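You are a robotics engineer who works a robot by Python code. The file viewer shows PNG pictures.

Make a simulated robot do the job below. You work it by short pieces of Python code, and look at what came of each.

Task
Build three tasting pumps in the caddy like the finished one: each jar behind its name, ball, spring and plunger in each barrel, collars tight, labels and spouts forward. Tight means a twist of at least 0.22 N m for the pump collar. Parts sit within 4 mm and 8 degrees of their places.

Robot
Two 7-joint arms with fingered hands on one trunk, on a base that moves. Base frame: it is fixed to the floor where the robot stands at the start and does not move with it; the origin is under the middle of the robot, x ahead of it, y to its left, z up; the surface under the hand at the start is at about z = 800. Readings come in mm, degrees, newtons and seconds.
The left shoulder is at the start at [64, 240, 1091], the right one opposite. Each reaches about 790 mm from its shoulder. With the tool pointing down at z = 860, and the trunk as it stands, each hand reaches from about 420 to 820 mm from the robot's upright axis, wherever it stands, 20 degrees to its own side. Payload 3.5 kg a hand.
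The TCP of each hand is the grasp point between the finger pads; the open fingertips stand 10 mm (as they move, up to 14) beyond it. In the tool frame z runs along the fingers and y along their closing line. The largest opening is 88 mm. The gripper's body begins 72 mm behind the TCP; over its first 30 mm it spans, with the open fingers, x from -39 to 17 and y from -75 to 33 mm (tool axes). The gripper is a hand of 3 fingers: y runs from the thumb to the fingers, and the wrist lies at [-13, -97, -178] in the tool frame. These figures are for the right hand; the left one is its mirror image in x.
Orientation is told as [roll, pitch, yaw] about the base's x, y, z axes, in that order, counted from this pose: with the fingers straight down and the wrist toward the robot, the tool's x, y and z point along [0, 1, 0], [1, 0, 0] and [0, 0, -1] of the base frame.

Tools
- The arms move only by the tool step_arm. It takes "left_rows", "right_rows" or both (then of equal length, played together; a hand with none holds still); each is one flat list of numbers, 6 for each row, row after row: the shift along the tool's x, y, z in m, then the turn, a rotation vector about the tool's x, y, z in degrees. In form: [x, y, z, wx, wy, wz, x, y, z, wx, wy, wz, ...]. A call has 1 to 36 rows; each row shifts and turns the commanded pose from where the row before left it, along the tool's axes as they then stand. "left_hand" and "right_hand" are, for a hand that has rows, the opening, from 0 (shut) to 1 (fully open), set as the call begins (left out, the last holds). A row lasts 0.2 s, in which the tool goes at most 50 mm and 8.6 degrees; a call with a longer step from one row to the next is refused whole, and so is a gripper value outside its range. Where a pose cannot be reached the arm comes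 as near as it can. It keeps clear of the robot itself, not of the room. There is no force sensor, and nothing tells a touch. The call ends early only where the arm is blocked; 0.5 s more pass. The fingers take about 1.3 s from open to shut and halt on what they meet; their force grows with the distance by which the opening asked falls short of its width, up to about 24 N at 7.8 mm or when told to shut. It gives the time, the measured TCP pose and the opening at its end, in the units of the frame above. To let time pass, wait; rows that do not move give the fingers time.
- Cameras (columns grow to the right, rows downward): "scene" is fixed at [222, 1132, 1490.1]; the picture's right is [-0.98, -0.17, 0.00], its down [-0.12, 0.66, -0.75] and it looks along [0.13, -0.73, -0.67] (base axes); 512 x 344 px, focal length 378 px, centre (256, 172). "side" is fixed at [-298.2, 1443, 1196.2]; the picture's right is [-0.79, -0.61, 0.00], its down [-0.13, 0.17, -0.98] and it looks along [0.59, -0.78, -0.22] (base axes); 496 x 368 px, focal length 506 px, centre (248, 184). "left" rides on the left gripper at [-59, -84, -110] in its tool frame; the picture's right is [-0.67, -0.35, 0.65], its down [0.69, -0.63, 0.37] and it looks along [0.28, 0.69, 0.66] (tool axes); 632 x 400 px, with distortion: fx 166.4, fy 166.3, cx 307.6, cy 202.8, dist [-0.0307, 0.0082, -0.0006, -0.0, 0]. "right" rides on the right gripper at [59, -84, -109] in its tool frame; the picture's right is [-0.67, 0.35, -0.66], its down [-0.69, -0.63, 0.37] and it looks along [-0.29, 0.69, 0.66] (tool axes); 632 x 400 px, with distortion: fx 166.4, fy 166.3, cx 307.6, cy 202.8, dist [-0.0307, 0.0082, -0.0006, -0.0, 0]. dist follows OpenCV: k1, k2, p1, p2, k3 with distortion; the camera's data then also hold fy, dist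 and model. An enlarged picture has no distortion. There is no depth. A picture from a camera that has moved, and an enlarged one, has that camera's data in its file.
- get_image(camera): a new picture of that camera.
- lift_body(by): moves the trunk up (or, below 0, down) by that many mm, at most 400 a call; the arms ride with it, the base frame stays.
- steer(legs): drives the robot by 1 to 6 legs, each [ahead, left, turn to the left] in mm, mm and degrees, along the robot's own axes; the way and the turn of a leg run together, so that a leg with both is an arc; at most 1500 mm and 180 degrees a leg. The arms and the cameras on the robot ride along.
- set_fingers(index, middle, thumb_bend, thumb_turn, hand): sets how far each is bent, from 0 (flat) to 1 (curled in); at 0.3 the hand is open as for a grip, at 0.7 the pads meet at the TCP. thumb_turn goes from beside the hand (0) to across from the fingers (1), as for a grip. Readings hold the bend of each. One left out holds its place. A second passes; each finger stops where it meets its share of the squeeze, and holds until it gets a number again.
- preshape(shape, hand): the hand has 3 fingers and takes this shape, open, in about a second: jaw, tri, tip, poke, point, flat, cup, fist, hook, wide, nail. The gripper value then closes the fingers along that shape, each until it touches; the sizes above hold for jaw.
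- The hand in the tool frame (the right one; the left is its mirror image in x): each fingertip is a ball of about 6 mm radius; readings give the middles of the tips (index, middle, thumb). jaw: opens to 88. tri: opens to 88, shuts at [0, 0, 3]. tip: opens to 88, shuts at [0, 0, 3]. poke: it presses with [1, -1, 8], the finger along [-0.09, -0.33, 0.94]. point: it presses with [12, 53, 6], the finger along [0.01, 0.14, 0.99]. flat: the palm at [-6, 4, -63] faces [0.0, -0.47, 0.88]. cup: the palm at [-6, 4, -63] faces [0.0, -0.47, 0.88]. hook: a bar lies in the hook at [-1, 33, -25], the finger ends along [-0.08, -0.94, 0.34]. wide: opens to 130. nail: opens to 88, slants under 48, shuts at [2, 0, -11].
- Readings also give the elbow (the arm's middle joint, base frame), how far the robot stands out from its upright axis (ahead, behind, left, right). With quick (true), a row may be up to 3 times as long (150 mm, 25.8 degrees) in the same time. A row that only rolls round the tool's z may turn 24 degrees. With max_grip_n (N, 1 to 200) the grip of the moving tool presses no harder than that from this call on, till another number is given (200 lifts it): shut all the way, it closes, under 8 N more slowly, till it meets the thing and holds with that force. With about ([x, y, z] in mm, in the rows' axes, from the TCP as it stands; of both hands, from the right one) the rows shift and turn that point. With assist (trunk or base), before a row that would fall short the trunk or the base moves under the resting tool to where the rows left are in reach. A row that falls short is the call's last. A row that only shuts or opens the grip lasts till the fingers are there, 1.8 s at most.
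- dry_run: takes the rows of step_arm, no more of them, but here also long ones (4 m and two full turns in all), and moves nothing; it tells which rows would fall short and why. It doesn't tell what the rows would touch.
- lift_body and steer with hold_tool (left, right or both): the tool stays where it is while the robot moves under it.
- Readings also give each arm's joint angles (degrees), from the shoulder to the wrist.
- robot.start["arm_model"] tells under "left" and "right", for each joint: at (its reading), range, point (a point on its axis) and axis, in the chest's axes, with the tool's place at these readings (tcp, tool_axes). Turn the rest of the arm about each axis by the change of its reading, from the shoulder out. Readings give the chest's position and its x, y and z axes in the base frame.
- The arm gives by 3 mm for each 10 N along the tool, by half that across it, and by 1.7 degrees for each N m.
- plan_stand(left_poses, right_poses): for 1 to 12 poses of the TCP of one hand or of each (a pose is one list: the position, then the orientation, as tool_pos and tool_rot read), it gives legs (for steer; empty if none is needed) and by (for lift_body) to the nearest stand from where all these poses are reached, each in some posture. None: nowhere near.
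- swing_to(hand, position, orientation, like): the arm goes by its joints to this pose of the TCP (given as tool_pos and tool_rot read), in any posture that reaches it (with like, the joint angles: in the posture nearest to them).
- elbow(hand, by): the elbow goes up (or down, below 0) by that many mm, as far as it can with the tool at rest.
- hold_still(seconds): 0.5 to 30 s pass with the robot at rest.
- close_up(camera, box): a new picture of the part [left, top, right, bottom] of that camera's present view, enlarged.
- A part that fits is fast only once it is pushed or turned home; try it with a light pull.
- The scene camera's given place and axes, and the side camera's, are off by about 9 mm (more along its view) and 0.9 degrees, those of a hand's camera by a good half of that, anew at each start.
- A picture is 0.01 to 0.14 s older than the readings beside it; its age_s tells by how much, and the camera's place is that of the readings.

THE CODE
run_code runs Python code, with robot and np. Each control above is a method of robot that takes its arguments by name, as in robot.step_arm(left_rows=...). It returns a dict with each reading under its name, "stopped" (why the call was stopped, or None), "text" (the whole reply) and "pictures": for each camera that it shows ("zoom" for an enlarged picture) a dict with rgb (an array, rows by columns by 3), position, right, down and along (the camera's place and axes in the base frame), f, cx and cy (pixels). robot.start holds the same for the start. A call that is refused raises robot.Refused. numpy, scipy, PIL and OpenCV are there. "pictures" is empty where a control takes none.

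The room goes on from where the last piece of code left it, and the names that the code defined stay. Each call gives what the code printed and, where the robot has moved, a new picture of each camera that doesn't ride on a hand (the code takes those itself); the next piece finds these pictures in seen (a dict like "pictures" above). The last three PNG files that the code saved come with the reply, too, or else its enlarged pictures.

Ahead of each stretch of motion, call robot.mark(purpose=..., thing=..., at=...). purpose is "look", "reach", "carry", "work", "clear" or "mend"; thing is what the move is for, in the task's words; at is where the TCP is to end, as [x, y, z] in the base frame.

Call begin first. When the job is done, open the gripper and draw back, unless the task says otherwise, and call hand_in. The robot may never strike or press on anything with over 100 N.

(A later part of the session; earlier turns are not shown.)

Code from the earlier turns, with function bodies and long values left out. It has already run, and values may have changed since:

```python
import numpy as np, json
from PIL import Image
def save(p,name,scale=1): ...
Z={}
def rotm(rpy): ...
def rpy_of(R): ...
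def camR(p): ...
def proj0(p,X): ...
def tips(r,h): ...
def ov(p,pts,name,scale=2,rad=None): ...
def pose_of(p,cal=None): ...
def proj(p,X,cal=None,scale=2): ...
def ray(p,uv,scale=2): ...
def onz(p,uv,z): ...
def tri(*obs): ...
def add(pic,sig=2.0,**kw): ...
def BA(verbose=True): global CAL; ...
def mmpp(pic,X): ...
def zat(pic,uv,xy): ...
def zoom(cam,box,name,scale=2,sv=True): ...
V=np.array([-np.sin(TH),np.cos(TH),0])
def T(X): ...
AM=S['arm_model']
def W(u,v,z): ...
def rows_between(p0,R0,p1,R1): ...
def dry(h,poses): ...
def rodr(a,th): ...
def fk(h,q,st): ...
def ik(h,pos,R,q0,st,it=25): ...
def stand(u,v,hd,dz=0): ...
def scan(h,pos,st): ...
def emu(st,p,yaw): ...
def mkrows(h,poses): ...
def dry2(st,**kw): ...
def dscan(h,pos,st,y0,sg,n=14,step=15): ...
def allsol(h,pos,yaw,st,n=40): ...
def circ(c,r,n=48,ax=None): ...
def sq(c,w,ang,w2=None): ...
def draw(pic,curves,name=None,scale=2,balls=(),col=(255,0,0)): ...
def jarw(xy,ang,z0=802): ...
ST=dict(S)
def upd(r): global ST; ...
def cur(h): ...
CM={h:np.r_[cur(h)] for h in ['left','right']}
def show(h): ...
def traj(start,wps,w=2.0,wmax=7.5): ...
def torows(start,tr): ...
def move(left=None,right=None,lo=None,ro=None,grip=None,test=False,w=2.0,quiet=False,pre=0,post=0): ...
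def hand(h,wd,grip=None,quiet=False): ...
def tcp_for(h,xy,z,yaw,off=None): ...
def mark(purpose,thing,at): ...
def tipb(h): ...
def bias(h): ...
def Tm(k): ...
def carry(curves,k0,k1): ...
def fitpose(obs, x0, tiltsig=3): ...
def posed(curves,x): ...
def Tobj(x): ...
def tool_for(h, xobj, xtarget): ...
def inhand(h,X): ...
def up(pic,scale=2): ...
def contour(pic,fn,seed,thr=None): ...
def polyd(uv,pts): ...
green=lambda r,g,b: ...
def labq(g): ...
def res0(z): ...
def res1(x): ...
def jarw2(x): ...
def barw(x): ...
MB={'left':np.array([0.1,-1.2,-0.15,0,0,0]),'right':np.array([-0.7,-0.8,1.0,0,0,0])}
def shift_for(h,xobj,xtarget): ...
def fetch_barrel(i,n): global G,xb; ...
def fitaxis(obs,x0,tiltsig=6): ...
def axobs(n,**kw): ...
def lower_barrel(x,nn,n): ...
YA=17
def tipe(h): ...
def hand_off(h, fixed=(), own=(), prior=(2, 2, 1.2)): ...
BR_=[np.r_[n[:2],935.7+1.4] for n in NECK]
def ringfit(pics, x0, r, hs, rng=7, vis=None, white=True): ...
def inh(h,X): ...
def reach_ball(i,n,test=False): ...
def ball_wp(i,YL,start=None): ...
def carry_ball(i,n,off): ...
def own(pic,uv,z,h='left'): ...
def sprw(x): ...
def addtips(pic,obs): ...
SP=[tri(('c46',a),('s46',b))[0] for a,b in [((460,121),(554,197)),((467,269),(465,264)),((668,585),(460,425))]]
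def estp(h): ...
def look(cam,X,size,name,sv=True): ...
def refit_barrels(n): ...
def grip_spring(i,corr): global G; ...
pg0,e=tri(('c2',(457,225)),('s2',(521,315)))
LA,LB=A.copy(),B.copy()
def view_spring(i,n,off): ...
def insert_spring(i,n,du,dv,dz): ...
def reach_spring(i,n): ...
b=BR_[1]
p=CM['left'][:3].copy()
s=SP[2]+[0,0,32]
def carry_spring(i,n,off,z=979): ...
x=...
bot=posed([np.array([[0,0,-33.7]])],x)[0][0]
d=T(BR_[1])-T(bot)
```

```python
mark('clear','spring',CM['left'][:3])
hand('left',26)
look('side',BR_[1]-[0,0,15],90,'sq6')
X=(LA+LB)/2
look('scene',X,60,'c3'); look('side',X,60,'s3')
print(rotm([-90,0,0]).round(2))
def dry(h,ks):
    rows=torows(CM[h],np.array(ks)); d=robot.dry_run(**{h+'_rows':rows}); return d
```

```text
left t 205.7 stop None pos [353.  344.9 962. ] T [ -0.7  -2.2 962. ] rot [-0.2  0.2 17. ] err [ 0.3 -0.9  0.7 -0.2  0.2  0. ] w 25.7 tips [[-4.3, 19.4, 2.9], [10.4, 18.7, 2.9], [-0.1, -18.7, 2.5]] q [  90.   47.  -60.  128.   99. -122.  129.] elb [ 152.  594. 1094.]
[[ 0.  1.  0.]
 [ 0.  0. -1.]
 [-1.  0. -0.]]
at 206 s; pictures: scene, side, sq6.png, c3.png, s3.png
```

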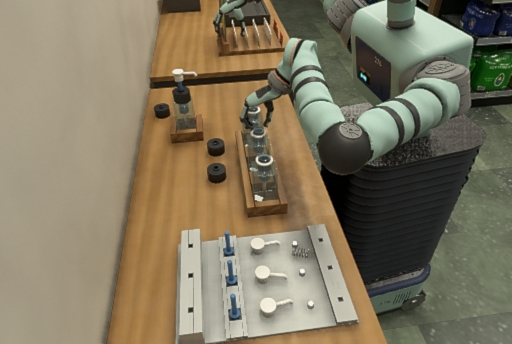

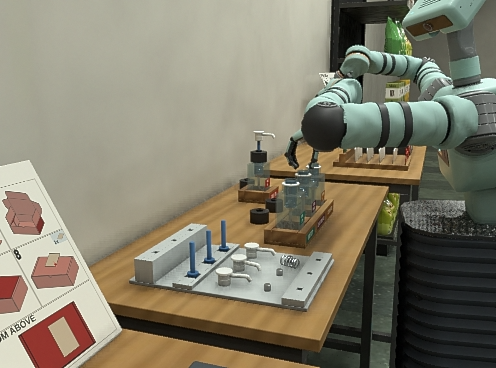

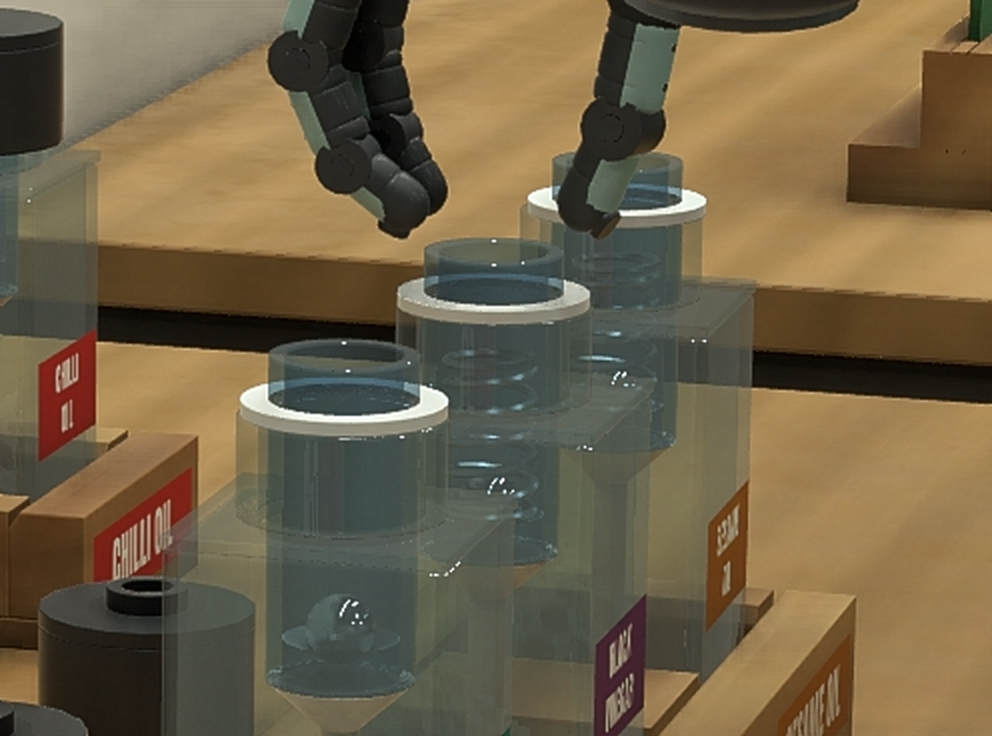

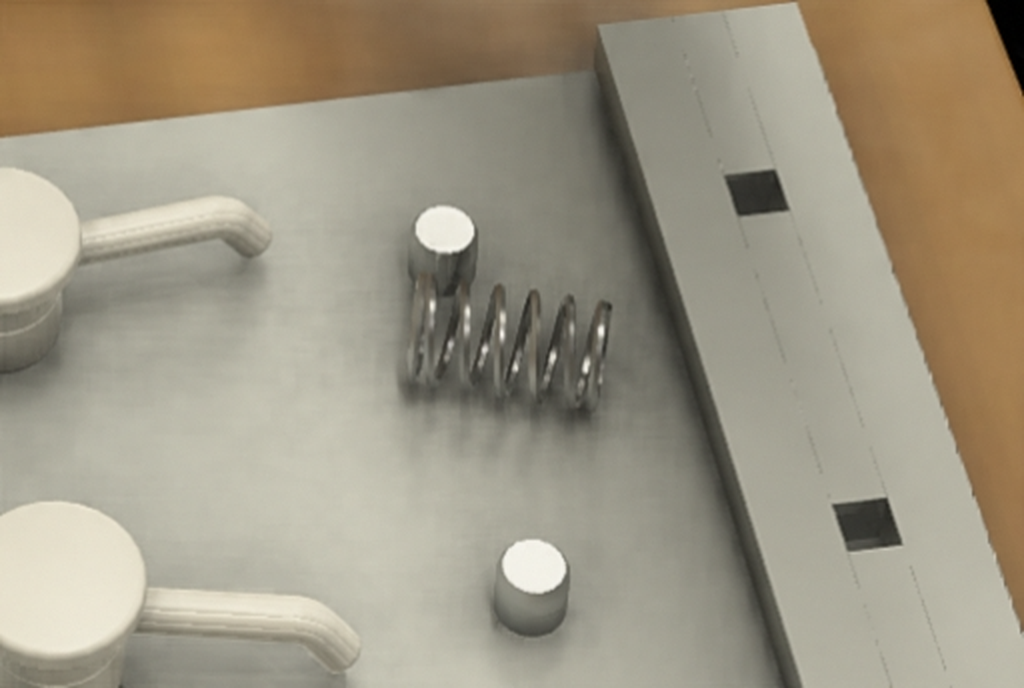

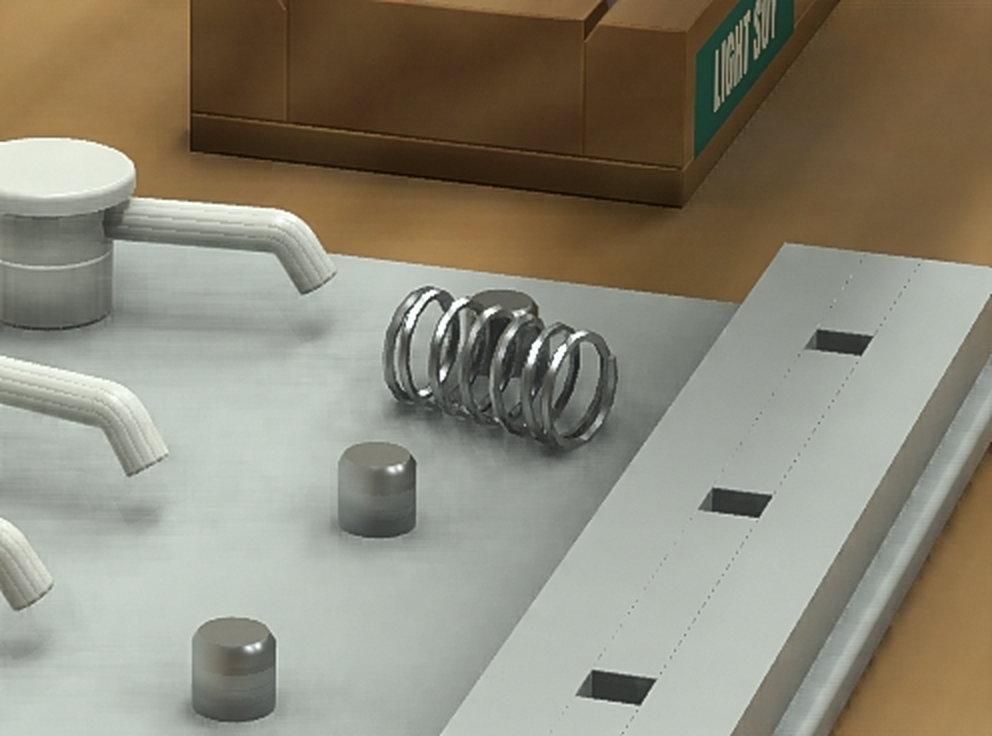

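```python
LA,e=tri(('c3',(598,356)),('s3',(581,389))); LB,e2=tri(('c3',(417,330)),('s3',(418,345)))
ax=(LB-LA); ax[2]=0; ax/=np.linalg.norm(ax); YL=np.degrees(np.arctan2(ax[1],ax[0]))-90
print(T(LA),e,T(LB),e2,YL)
cv=[circ(LA,10.25,ax=ax),circ(LB,10.25,ax=ax)]+[np.array([LA,LB])+s*10.25*np.cross(ax,[0,0,1]) for s in(1,-1)]
draw('c3',cv,'c3o'); draw('s3',cv,'s3o')
gL=LA+8.3*ax; gL[2]=821.7
p=CM['left'][:3]
pick=[np.r_[p+[0,0,25],0,0,17],np.r_[W(0,150,990),0,0,-25],np.r_[W(-30,270,930),0,0,-75],np.r_[gL+[0,0,50],0,0,YL],np.r_[gL,0,0,YL]]
print(dry('left',pick)['text'])
for yf in (-40,-20,0,20,45):
    e=BR_[2]+[0,0,28]
    ks=pick+[np.r_[gL+[0,0,60],0,0,YL],np.r_[W(-45,270,940),-30,0,YL+(yf-YL)/3],np.r_[W(-20,200,990),-65,0,YL+(yf-YL)*.72],np.r_[e+[0,0,25],-90,0,yf],np.r_[e,-90,0,yf]]
    print(yf,dry('left',ks)['text'])
```

```text
[-66.5 306.  818.5] [0.1, 0.1] [-34.8 295.6 818.6] [0.0, 0.0] -91.30910932480103
every row is in reach
left fingertips at the last pose, as now bent (base frame): [[204.0, 601.0, 818.0], [219.0, 600.0, 818.0], [210.0, 639.0, 818.0]]
-40 left hand would fall short: row 7, 8, 9, 10 (row 7: joint 5 at its end (1 is at the shoulder); short by 51.0 mm and 26.0 degrees; another posture of the arm reaches the last pose; with assist the robot looks for a place from which the rows are in reach)
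left fingertips at the last pose, as now bent (base frame): [[334.0, 441.0, 971.0], [334.0, 441.0, 956.0], [305.0, 466.0, 966.0]]
-20 left hand would fall short: row 7, 8, 9, 10 (row 7: joint 5 at its end (1 is at the shoulder); short by 49.0 mm and 27.0 degrees; another posture of the arm reaches the last pose; with assist the robot looks for a place from which the rows are in reach)
left fingertips at the last pose, as now bent (base frame): [[338.0, 446.0, 971.0], [338.0, 446.0, 956.0], [302.0, 459.0, 966.0]]
0 left hand would fall short: row 7, 8, 9, 10 (row 7: joint 5 at its end (1 is at the shoulder); short by 46.0 mm and 27.0 degrees; another posture of the arm reaches the last pose; with assist the robot looks for a place from which the rows are in reach)
left fingertips at the last pose, as now bent (base frame): [[340.0, 453.0, 971.0], [340.0, 453.0, 956.0], [302.0, 453.0, 966.0]]
20 left hand would fall short: row 7, 8, 9 (row 7: joint 5 at its end (1 is at the shoulder); short by 40.0 mm and 27.0 degrees; another posture of the arm reaches the last pose; with assist the robot looks for a place from which the rows are in reach)
left fingertips at the last pose, as now bent (base frame): [[340.0, 459.0, 971.0], [340.0, 459.0, 956.0], [304.0, 446.0, 966.0]]
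45 every row is in reach
left fingertips at the last pose, as now bent (base frame): [[337.0, 467.0, 971.0], [337.0, 467.0, 956.0], [310.0, 440.0, 966.0]]
at 206 s; pictures: scene, side, c3o.png, s3o.png
```

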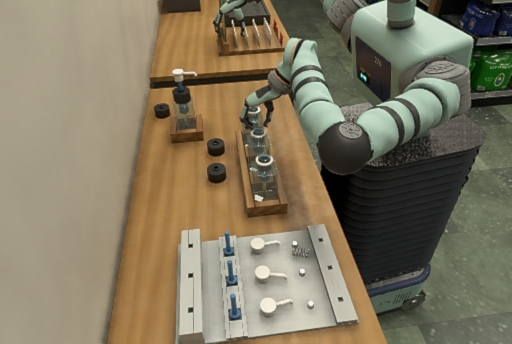

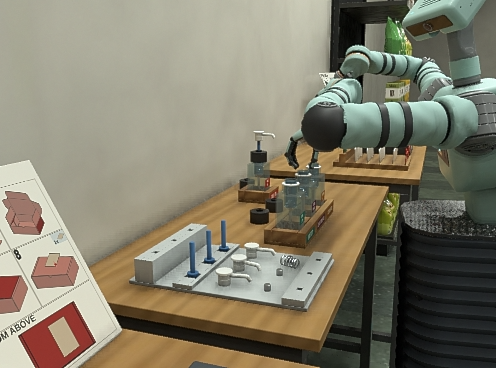

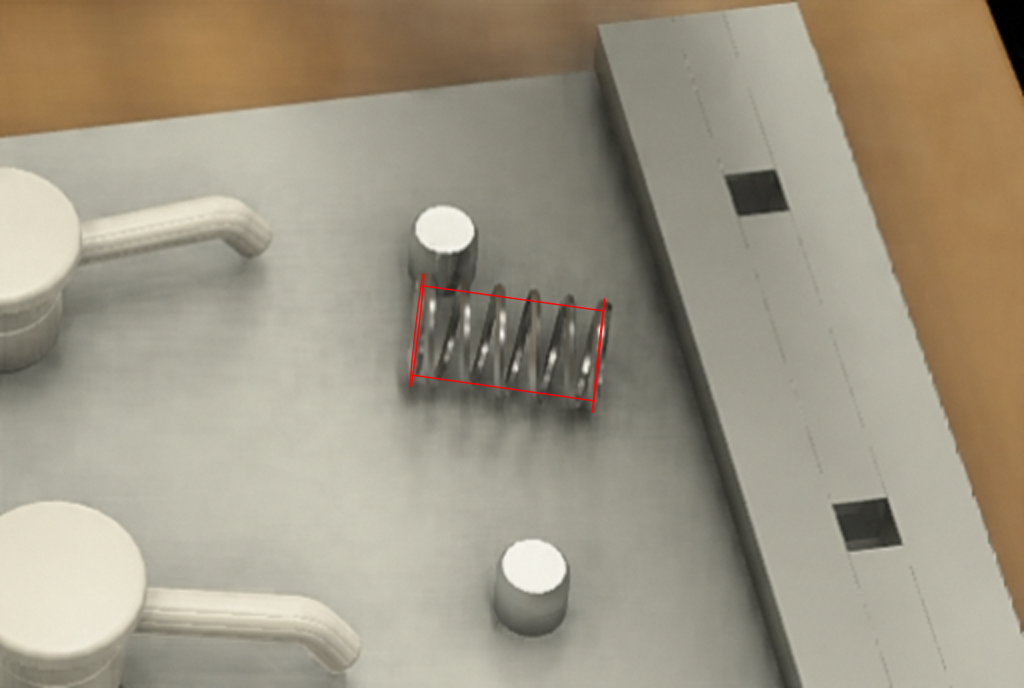

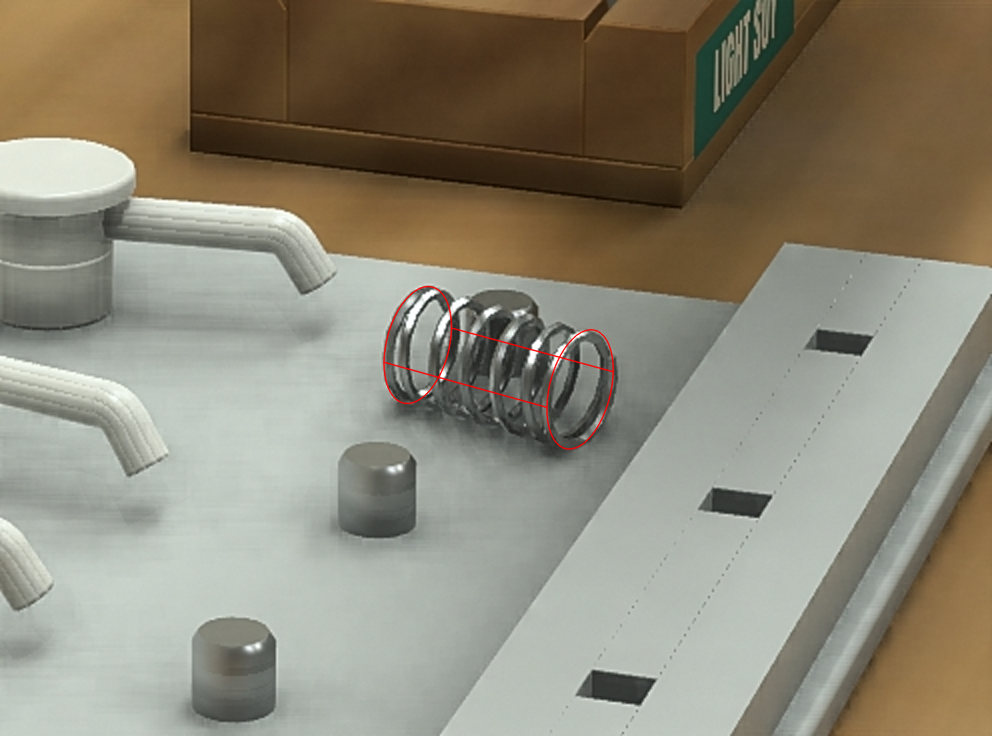

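```python
print(np.array(AM['left']['range']).round().tolist())
for yf in (0,15,30,45,60):
  for ym,ym2 in ((-50,-15),(-35,5),(-20,25)):
    e=BR_[2]+[0,0,28]
    ks=pick+[np.r_[gL+[0,0,50],0,0,YL+10],np.r_[W(-35,275,930),-20,0,ym],np.r_[W(-10,200,990),-60,0,ym2],np.r_[e+[0,0,25],-90,0,yf],np.r_[e,-90,0,yf]]
    print(yf,ym,ym2,dry('left',ks)['text'].split('\n')[0][:130])
```

```text
[[-66.0, 170.0], [-23.0, 147.0], [-147.0, 147.0], [2.0, 144.0], [-164.0, 164.0], [-164.0, 164.0], [-172.0, 172.0]]
0 -50 -15 every row is in reach
0 -35 5 every row is in reach
0 -20 25 every row is in reach
15 -50 -15 every row is in reach
15 -35 5 every row is in reach
15 -20 25 every row is in reach
30 -50 -15 every row is in reach
30 -35 5 every row is in reach
30 -20 25 every row is in reach
45 -50 -15 every row is in reach
45 -35 5 every row is in reach
45 -20 25 every row is in reach
60 -50 -15 every row is in reach
60 -35 5 every row is in reach
60 -20 25 every row is in reach
at 206 s; pictures: scene, side
```

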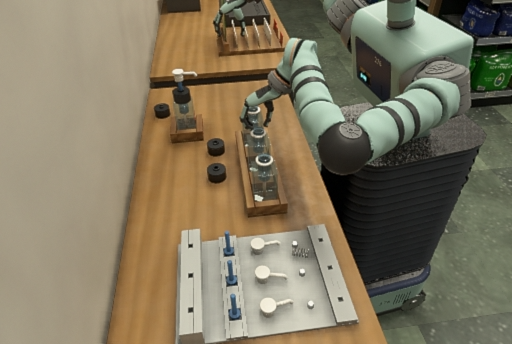

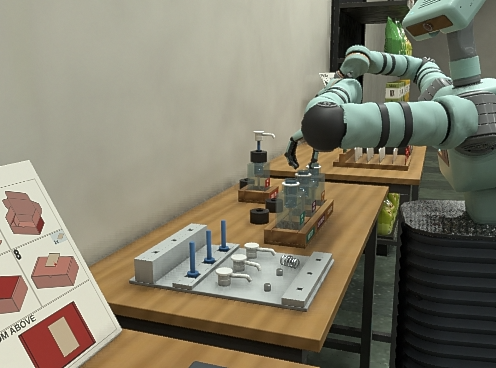

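```python
gL=LA+8.0*ax; gL[2]=821.5
g=gL-MB['left'][:3]; mark('mend','spring',g)
p=CM['left'][:3].copy()
move(left=[(p+[0,0,22]+12*V,12,14),(W(0,150,990),-25,40),(W(-35,270,925),-72,36),(g+[0,0,48],YL,26),(g+[0,0,12],YL,12)],post=1)
def view_lying(n):
    X=(LA+LB)/2
    look('scene',X,60,'c'+n,sv=False); look('side',X,60,'s'+n,sv=False); look('left',X,90,'l'+n,sv=False)
    cv=[circ(LA,10.25,ax=ax),circ(LB,10.25,ax=ax),circ(pg0,5)]
    for c in 'csl': draw(c+n,cv,balls=tipe('left'))
    print(inh('left',LA).round(1),inh('left',LB).round(1),inh('left',pg0).round(1))
view_lying('4')
```

```text
left t 210.7 stop None pos [209.5 619.5 832.8] T [-58.4 302.2 832.8] rot [  0.1   0.  -91. ] err [ 1.5 -1.8 -1.   0.1  0.   0.3] w 25.6 tips [[-4.3, 19.4, 2.9], [10.4, 18.7, 2.9], [-0.3, -19.9, 3.0]] q [  34.   63.  -11.   92.  152. -132.  -41.] elb [-56. 652. 961.]
[-9.  -0.3 14.6] [24.3 -0.2 14.5] [21.8 22.7 13.1]
at 211 s; pictures: scene, side, c4.png, s4.png, l4.png
```

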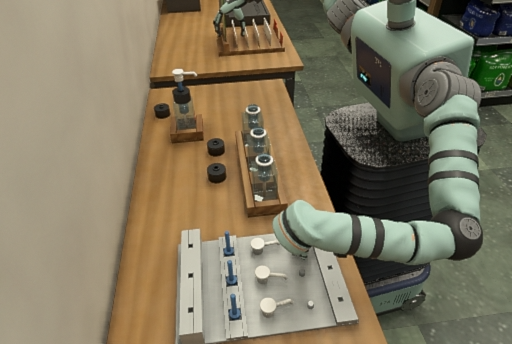

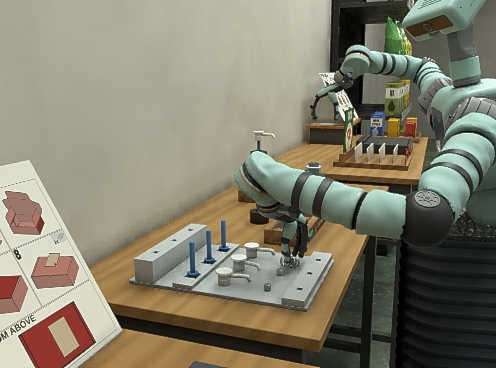

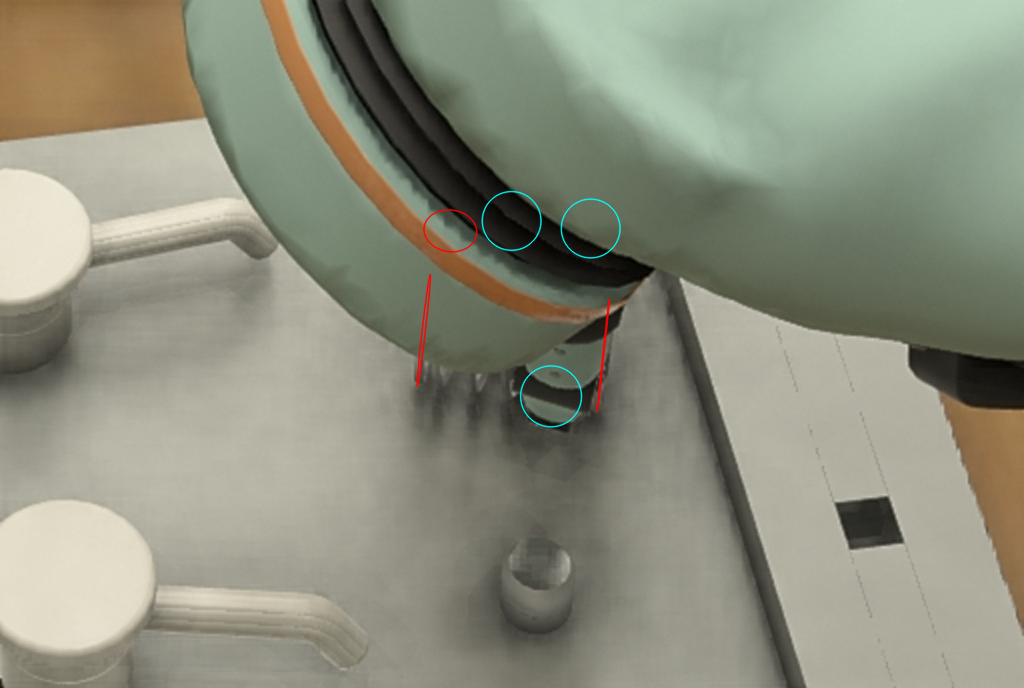

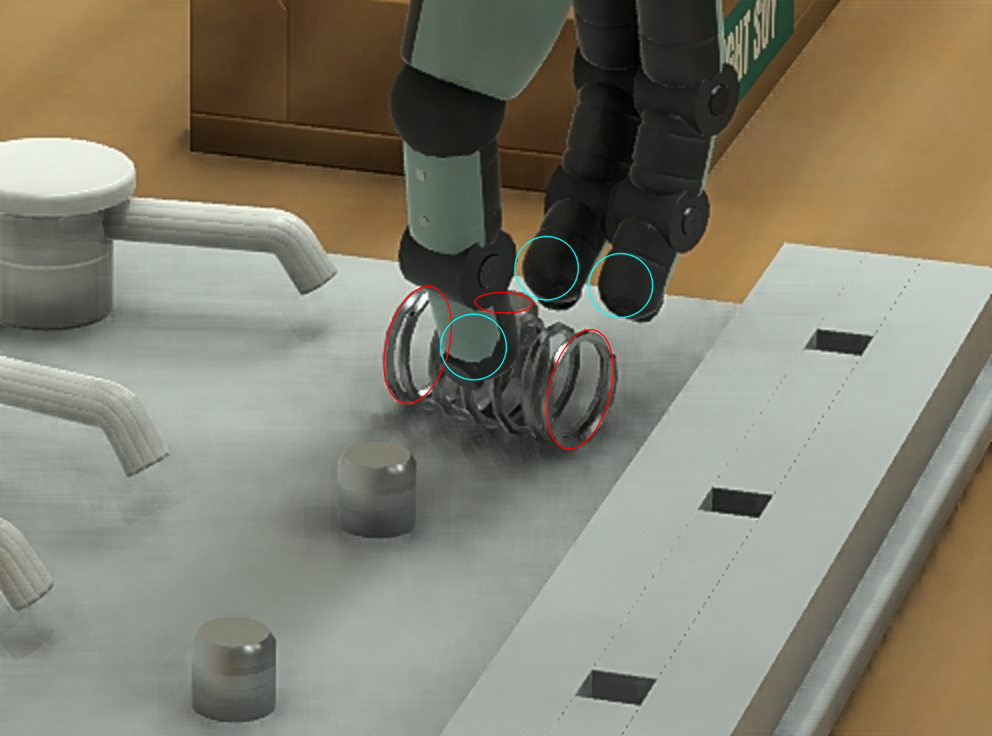

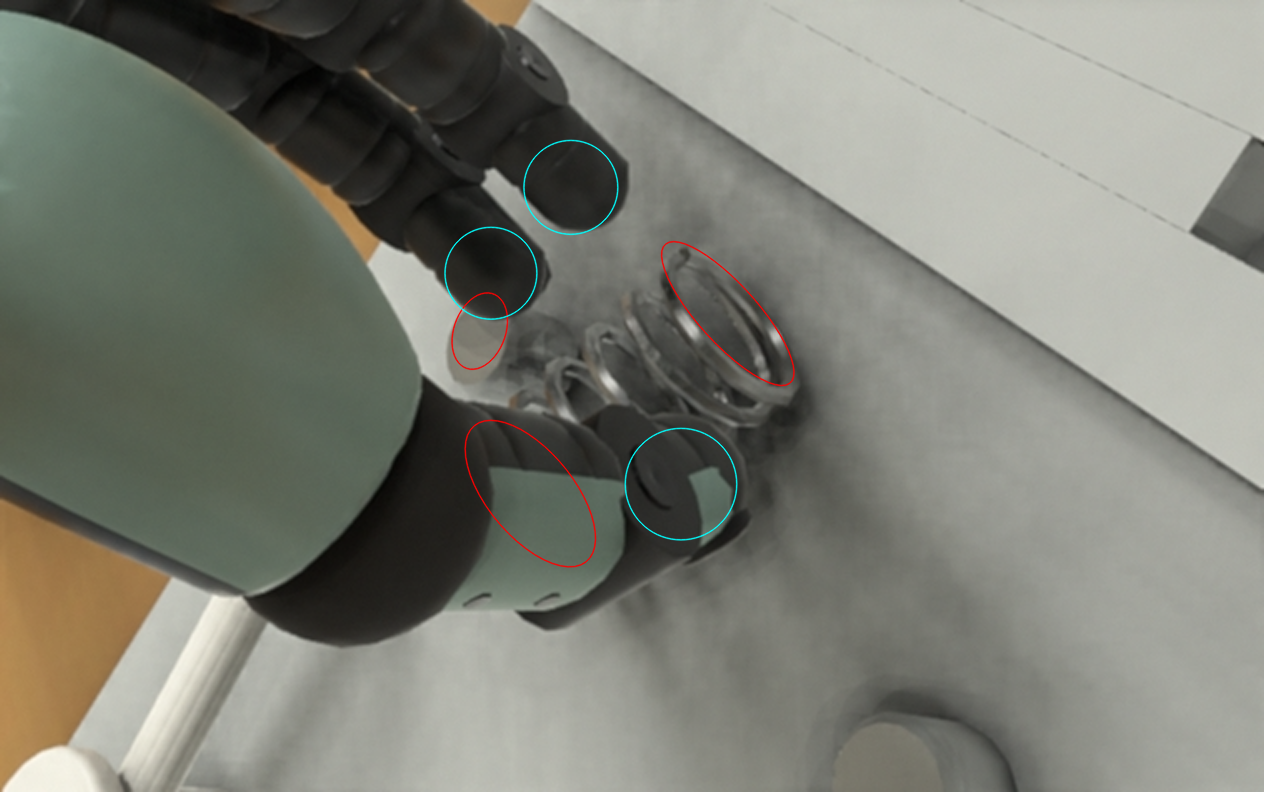

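```python
R=rotm([0,0,YL]); p=CM['left'][:3]-1.2*R[:,1]
move(left=[(p-[0,0,3],YL,3),(p-[0,0,11.6],YL,4.5)],w=1.3,post=1)
view_lying('5')
```

```text
left t 212.2 stop None pos [208.6 621.6 820.6] T [-58.7 304.5 820.6] rot [  0.1   0.  -91. ] err [ 0.6 -0.9 -1.6  0.1  0.   0.3] w 25.6 tips [[-4.3, 19.4, 2.9], [10.4, 18.7, 2.9], [-0.3, -19.9, 3.0]] q [  34.   61.  -10.   91.  150. -132.  -43.] elb [-54. 649. 958.]
[-8.4  0.9  2.4] [24.9  1.   2.3] [22.4 23.9  0.9]
at 212 s; pictures: scene, side, c5.png, s5.png, l5.png
```

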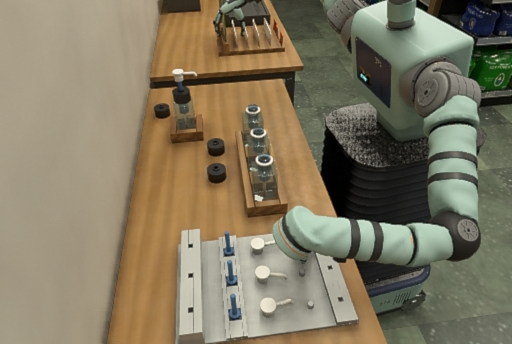

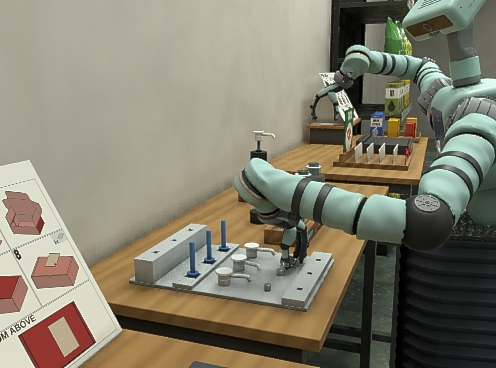

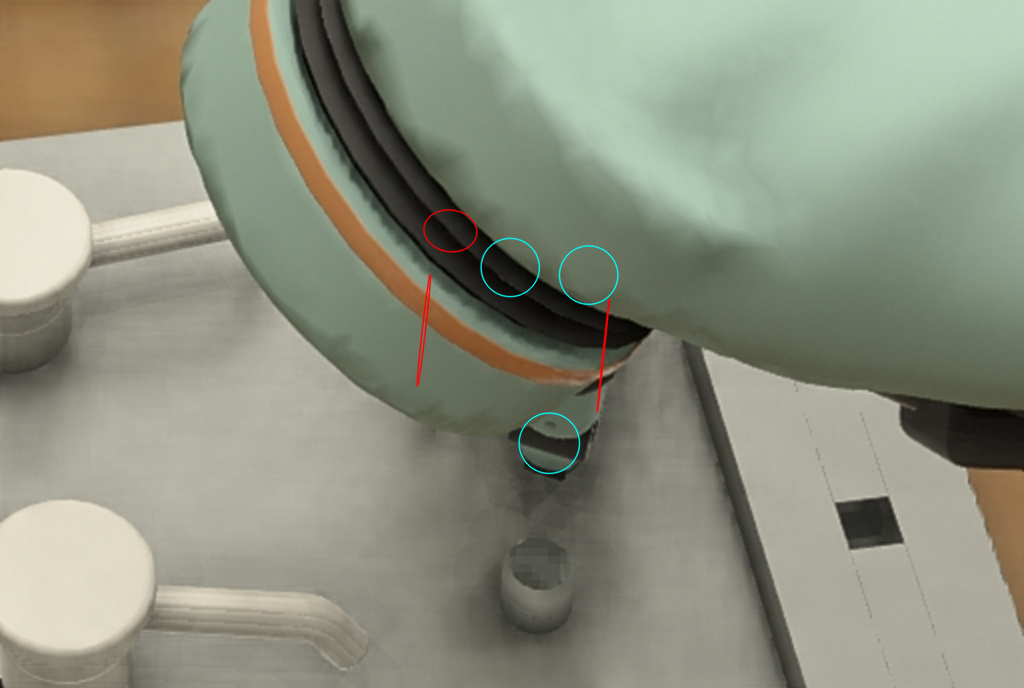

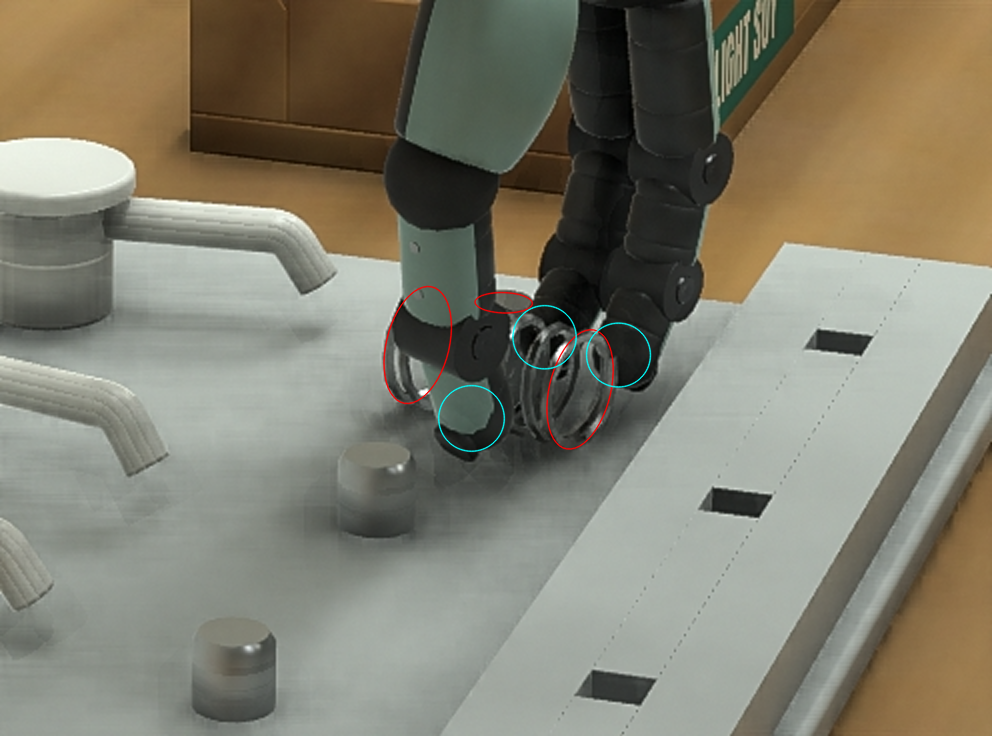

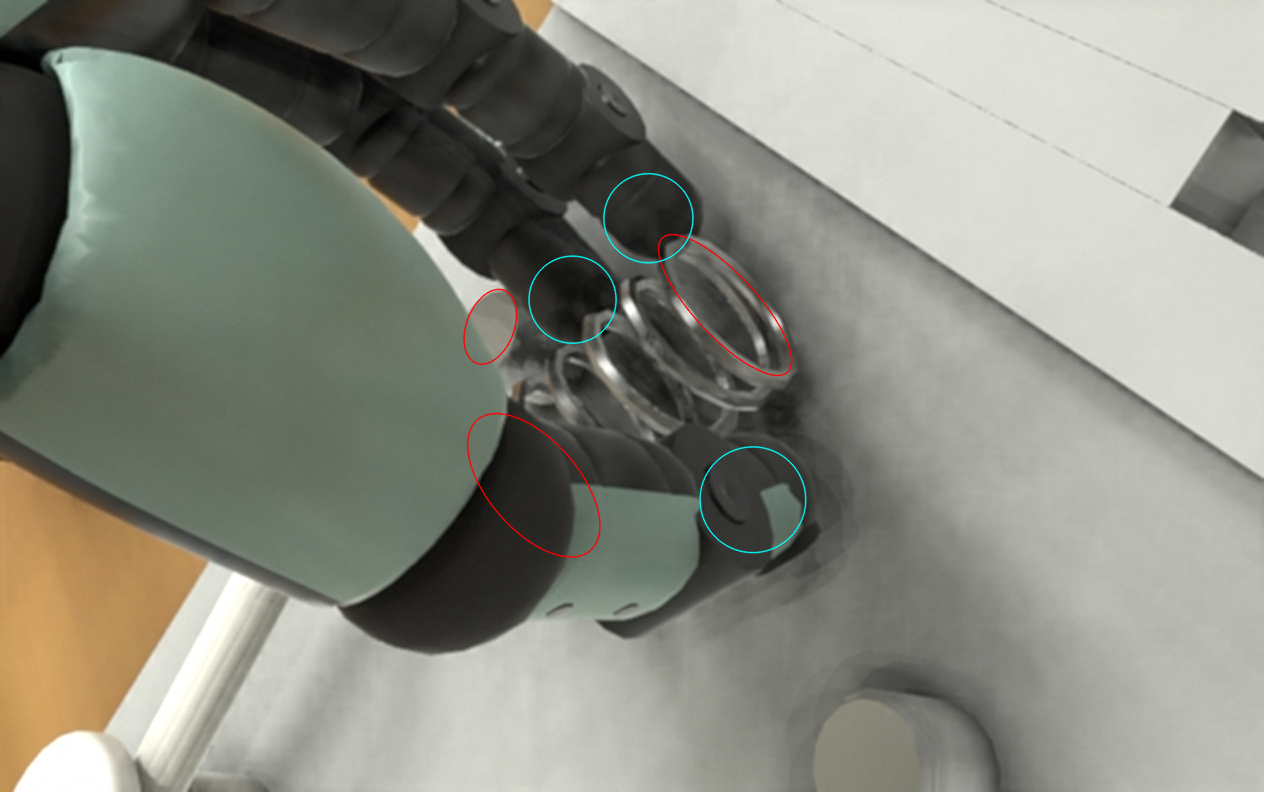

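```python
YF=17
def lying_path():
    p=CM['left'][:3].copy(); Rf=rotm([-90,0,YF])
    e=BR_[2].copy(); e[2]=978.5; e=e-Rf@np.array([0,-0.2,2.8])-MB['left'][:3]
    return [(p+[0,0,25],YL+8,18,8.2),(W(-35,275,930),[-20,0,-50],40,8.2),(W(-10,200,990),[-60,0,-15],40,8.2),(e+[0,0,16],[-90,0,YF],40,8.2),(e,[-90,0,YF],8)]
p0_=CM['left'][:3].copy()
move(left=[(p0_+[0,0,20],YL,8)]+[(w[0]+(np.array([0,0,20]) if i==0 else 0),)+w[1:] for i,w in enumerate(lying_path())],test=True)
hand('left',15.3,grip=6); print(ST['left_bend'])
move(left=[(p0_+[0,0,20],YL,8)],w=1.3); print(ST['left_bend'])
X=(LA+LB)/2+[0,0,20]
look('side',X,60,'s6',sv=False); look('left',X,90,'l6',sv=False)
k=estp('left'); R=rotm(k[3:])
cv=[circ(k[:3]+R@[x_,-0.2,2.8],10.25,ax=R[:,0]) for x_ in(-8.1,24.9)]
for c in 'sl': draw(c+'6',cv,balls=tipe('left'))
```

```text
25 rows; ['every row is in reach', 'left fingertips at the last pose, as now bent (base frame): [[339.0, 462.0, 984.0], [339.0, 462.0, 969.0], [301.0, 450.0, 979.0]]']
left t 213.2 stop None pos [208.6 621.6 820.7] T [-58.7 304.5 820.7] rot [  0.1   0.  -91. ] err [ 0.6 -0.9 -1.5  0.1  0.   0.3] w 17.3 tips [[-4.8, 14.9, 2.7], [9.1, 14.2, 4.0], [-0.6, -14.2, 1.9]] q [  34.   61.  -10.   91.  150. -132.  -43.] elb [-56. 651. 958.]
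[0.63, 0.62, 0.62, 1.0]
left t 214.5 stop None pos [208.5 621.3 840. ] T [-58.8 304.2 840. ] rot [  0.1   0.  -91. ] err [ 0.5 -1.2 -2.2  0.1  0.   0.3] w 17.4 tips [[-5.1, 14.1, 2.8], [9.9, 15.0, 3.5], [-0.6, -14.2, 1.9]] q [  35.   64.  -11.   92.  153. -132.  -41.] elb [-56. 657. 972.]
[0.63, 0.63, 0.62, 1.0]
at 214 s; pictures: scene, side, s6.png, l6.png
```

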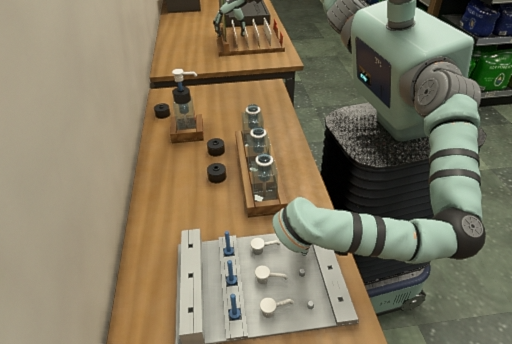

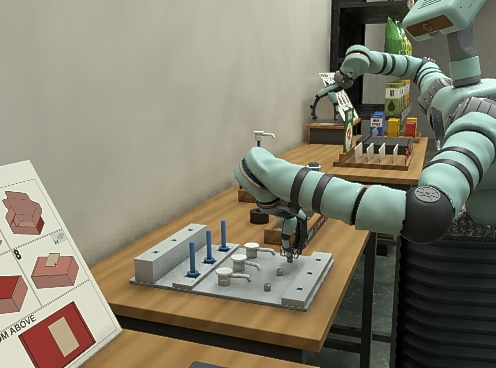

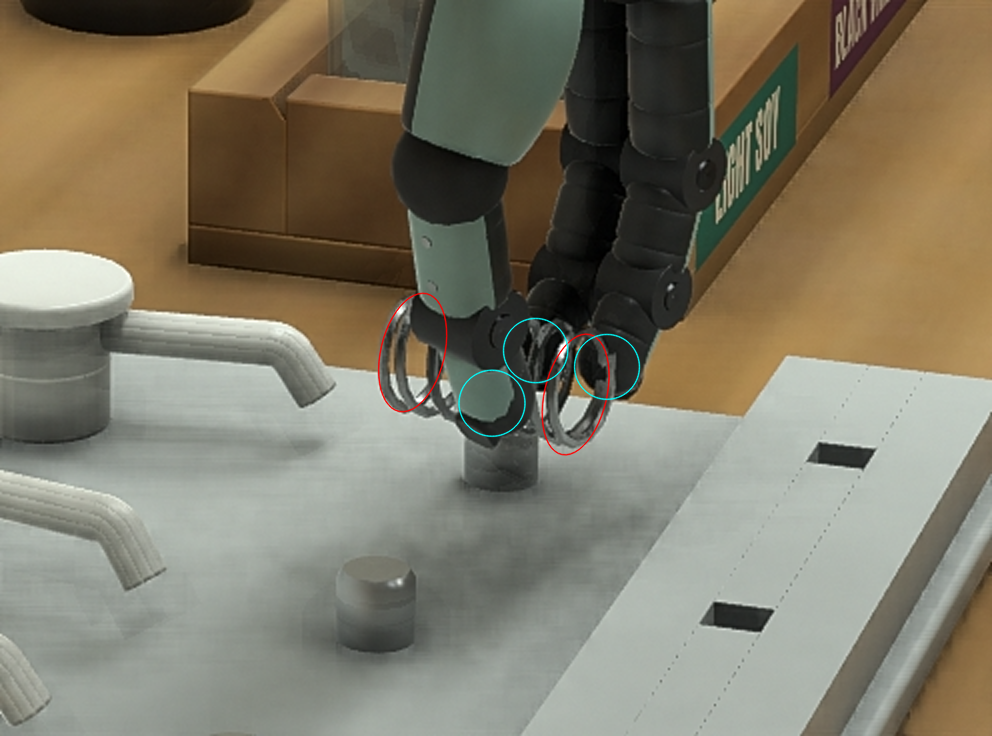

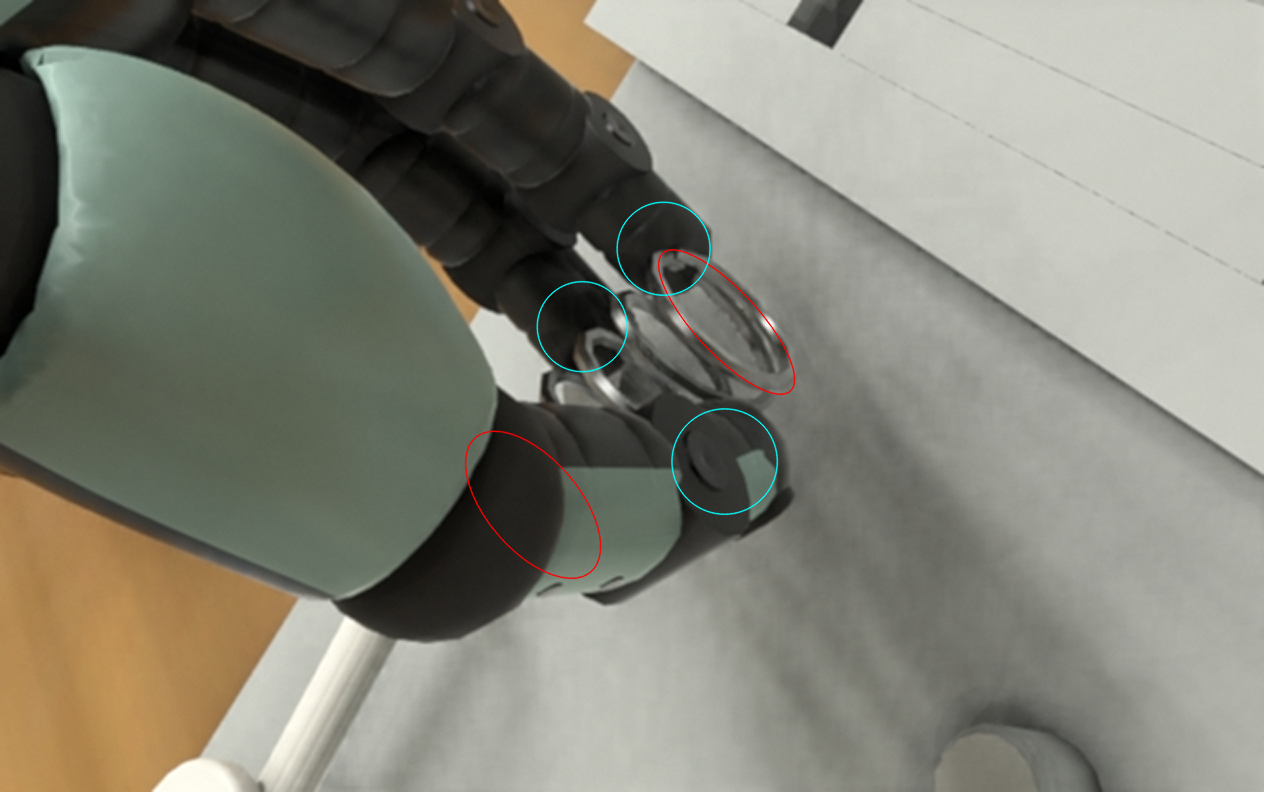

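```python
wp=lying_path(); mark('carry','spring',wp[-1][0]-[0,0,13])
move(left=wp); print(ST['left_bend'])
k=estp('left'); R=rotm(k[3:]); X=BR_[2]+[0,0,25]
look('scene',X,80,'c7',sv=False); look('side',X,90,'s7',sv=False); look('left',X,100,'l7',sv=False)
cv=[circ(k[:3]+R@[x_,-0.2,2.8],10.25) for x_ in(-8.1,24.9)]+barw(np.r_[BR_[2],0,0,0])[:3]
for c in 'csl': draw(c+'7',cv)
```

```text
left t 219.1 stop None pos [320.4 459.8 978. ] T [  1.4 117.2 978. ] rot [-90.1  -0.1  17. ] err [ 1.2 -0.1 -0.8 -0.1 -0.1  0. ] w 18.2 tips [[-5.1, 14.1, 2.8], [9.2, 12.7, 2.6], [-0.6, -14.2, 1.9]] q [ 17.  50.  -4. 118. 127. -41.  43.] elb [-104.  602.  894.]
[0.64, 0.64, 0.62, 1.0]
at 219 s; pictures: scene, side, c7.png, s7.png, l7.png
```

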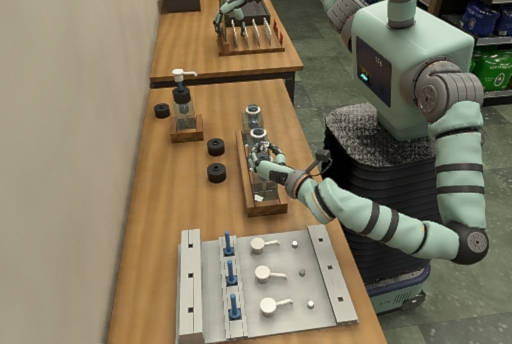

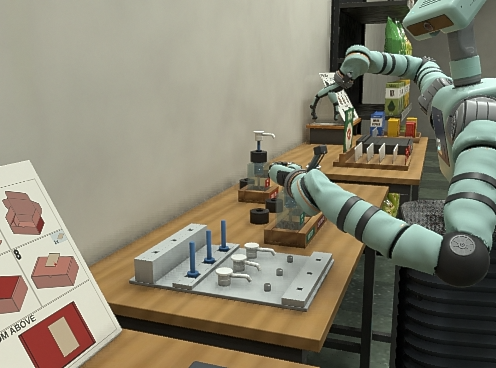

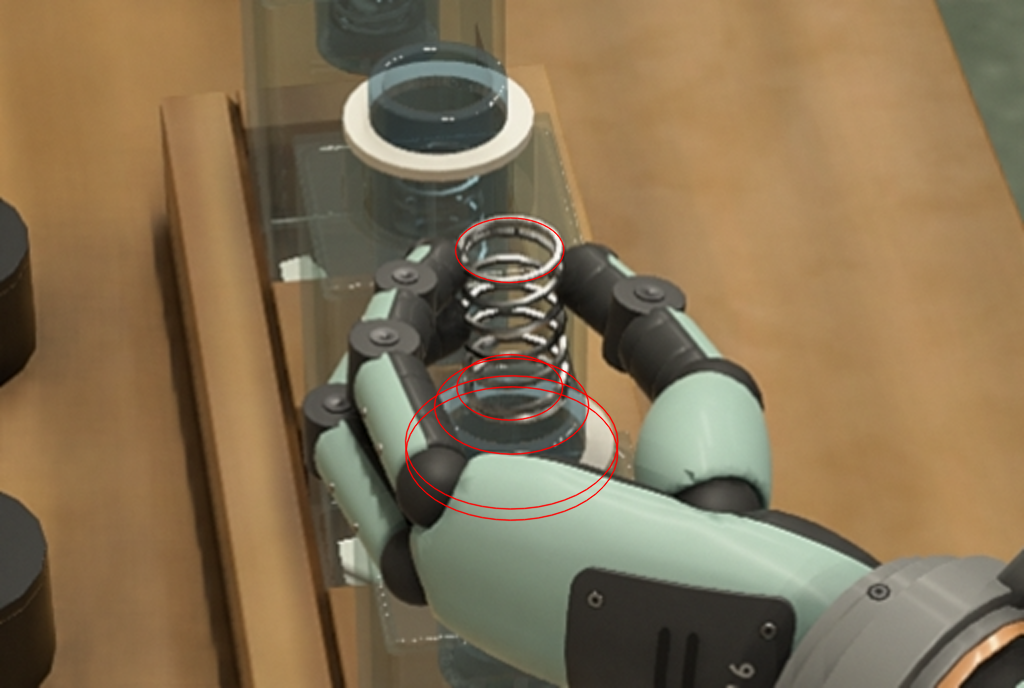

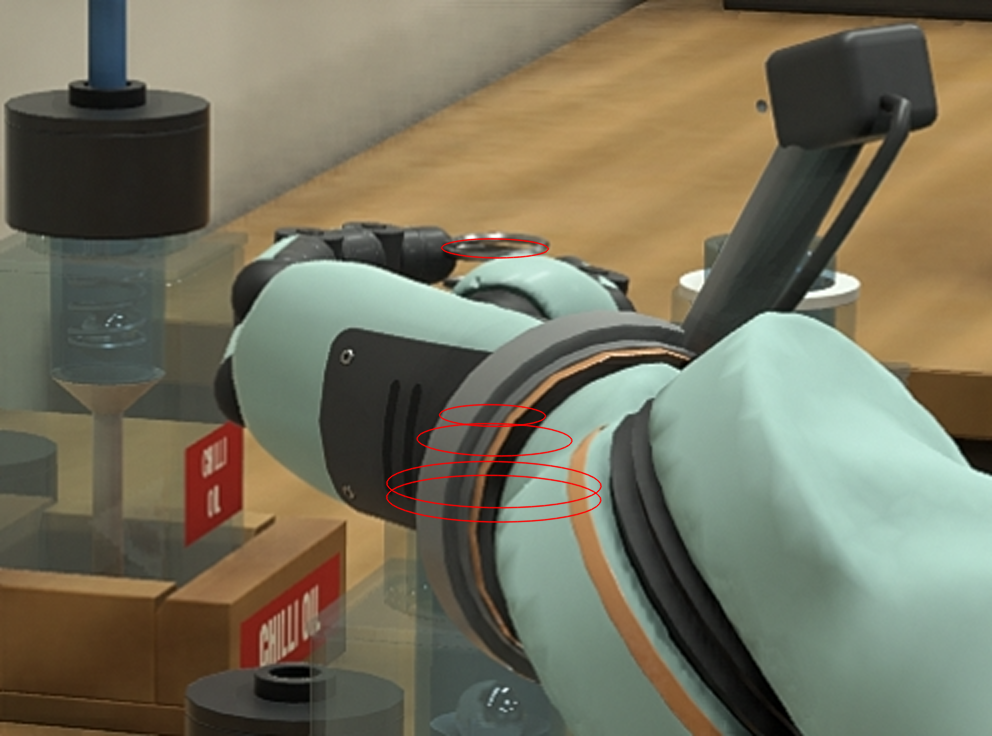

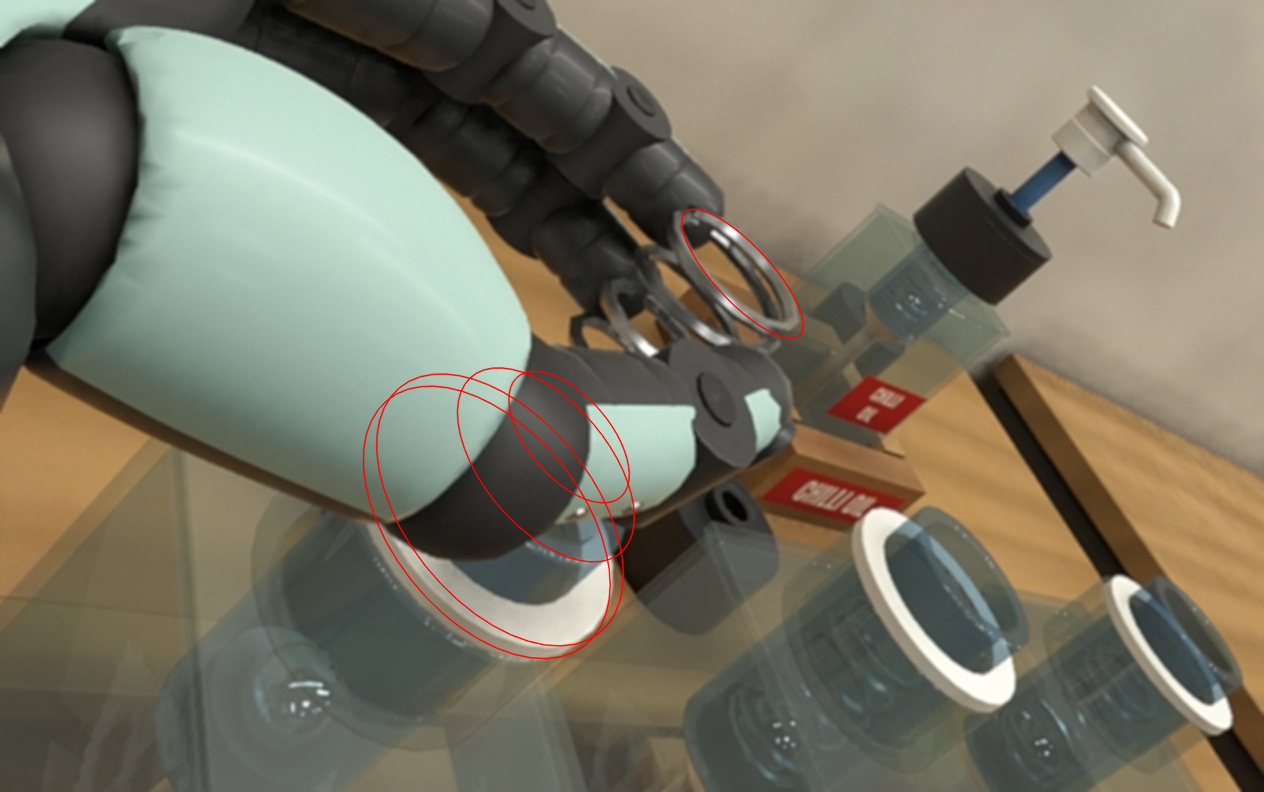

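```python
x=fitaxis(axobs('7',a=(0,[(510,247),(496,244),(737,274)]),b=(-32.7,[(519,387),None,None])),np.r_[W(0,114,987),0,0],tiltsig=4)
bot=posed([np.array([[0,0,-33.7]])],x)[0][0]; print(T(bot),T(BR_[2]))
cv=posed([circ([0,0,z_],10.25) for z_ in(0,-32.7)],x)+barw(np.r_[BR_[2],0,0,0])[2:3]
draw('c7',cv,'c7o',scale=4); im=Image.open('c7o.png').crop((760,380,1320,1000)).resize((1120,1240),Image.BICUBIC); im.save('c7o.png')
im=Image.fromarray(Z['c7']['rgb']).crop((190,95,330,250)).resize((1120,1240),Image.BICUBIC); im.save('c7r.png')
draw('l7',posed([circ([0,0,z_],10.25) for z_ in(0,-13,-19.5,-26)],x),'l7o')
```

```text
axis [  0.8 114.4 986.3] [0.  2.7] res 2.4
[ -0.7 114.9 952.7] [  0.6 114.  938.2]
at 219 s; pictures: c7o.png, c7r.png, l7o.png
```

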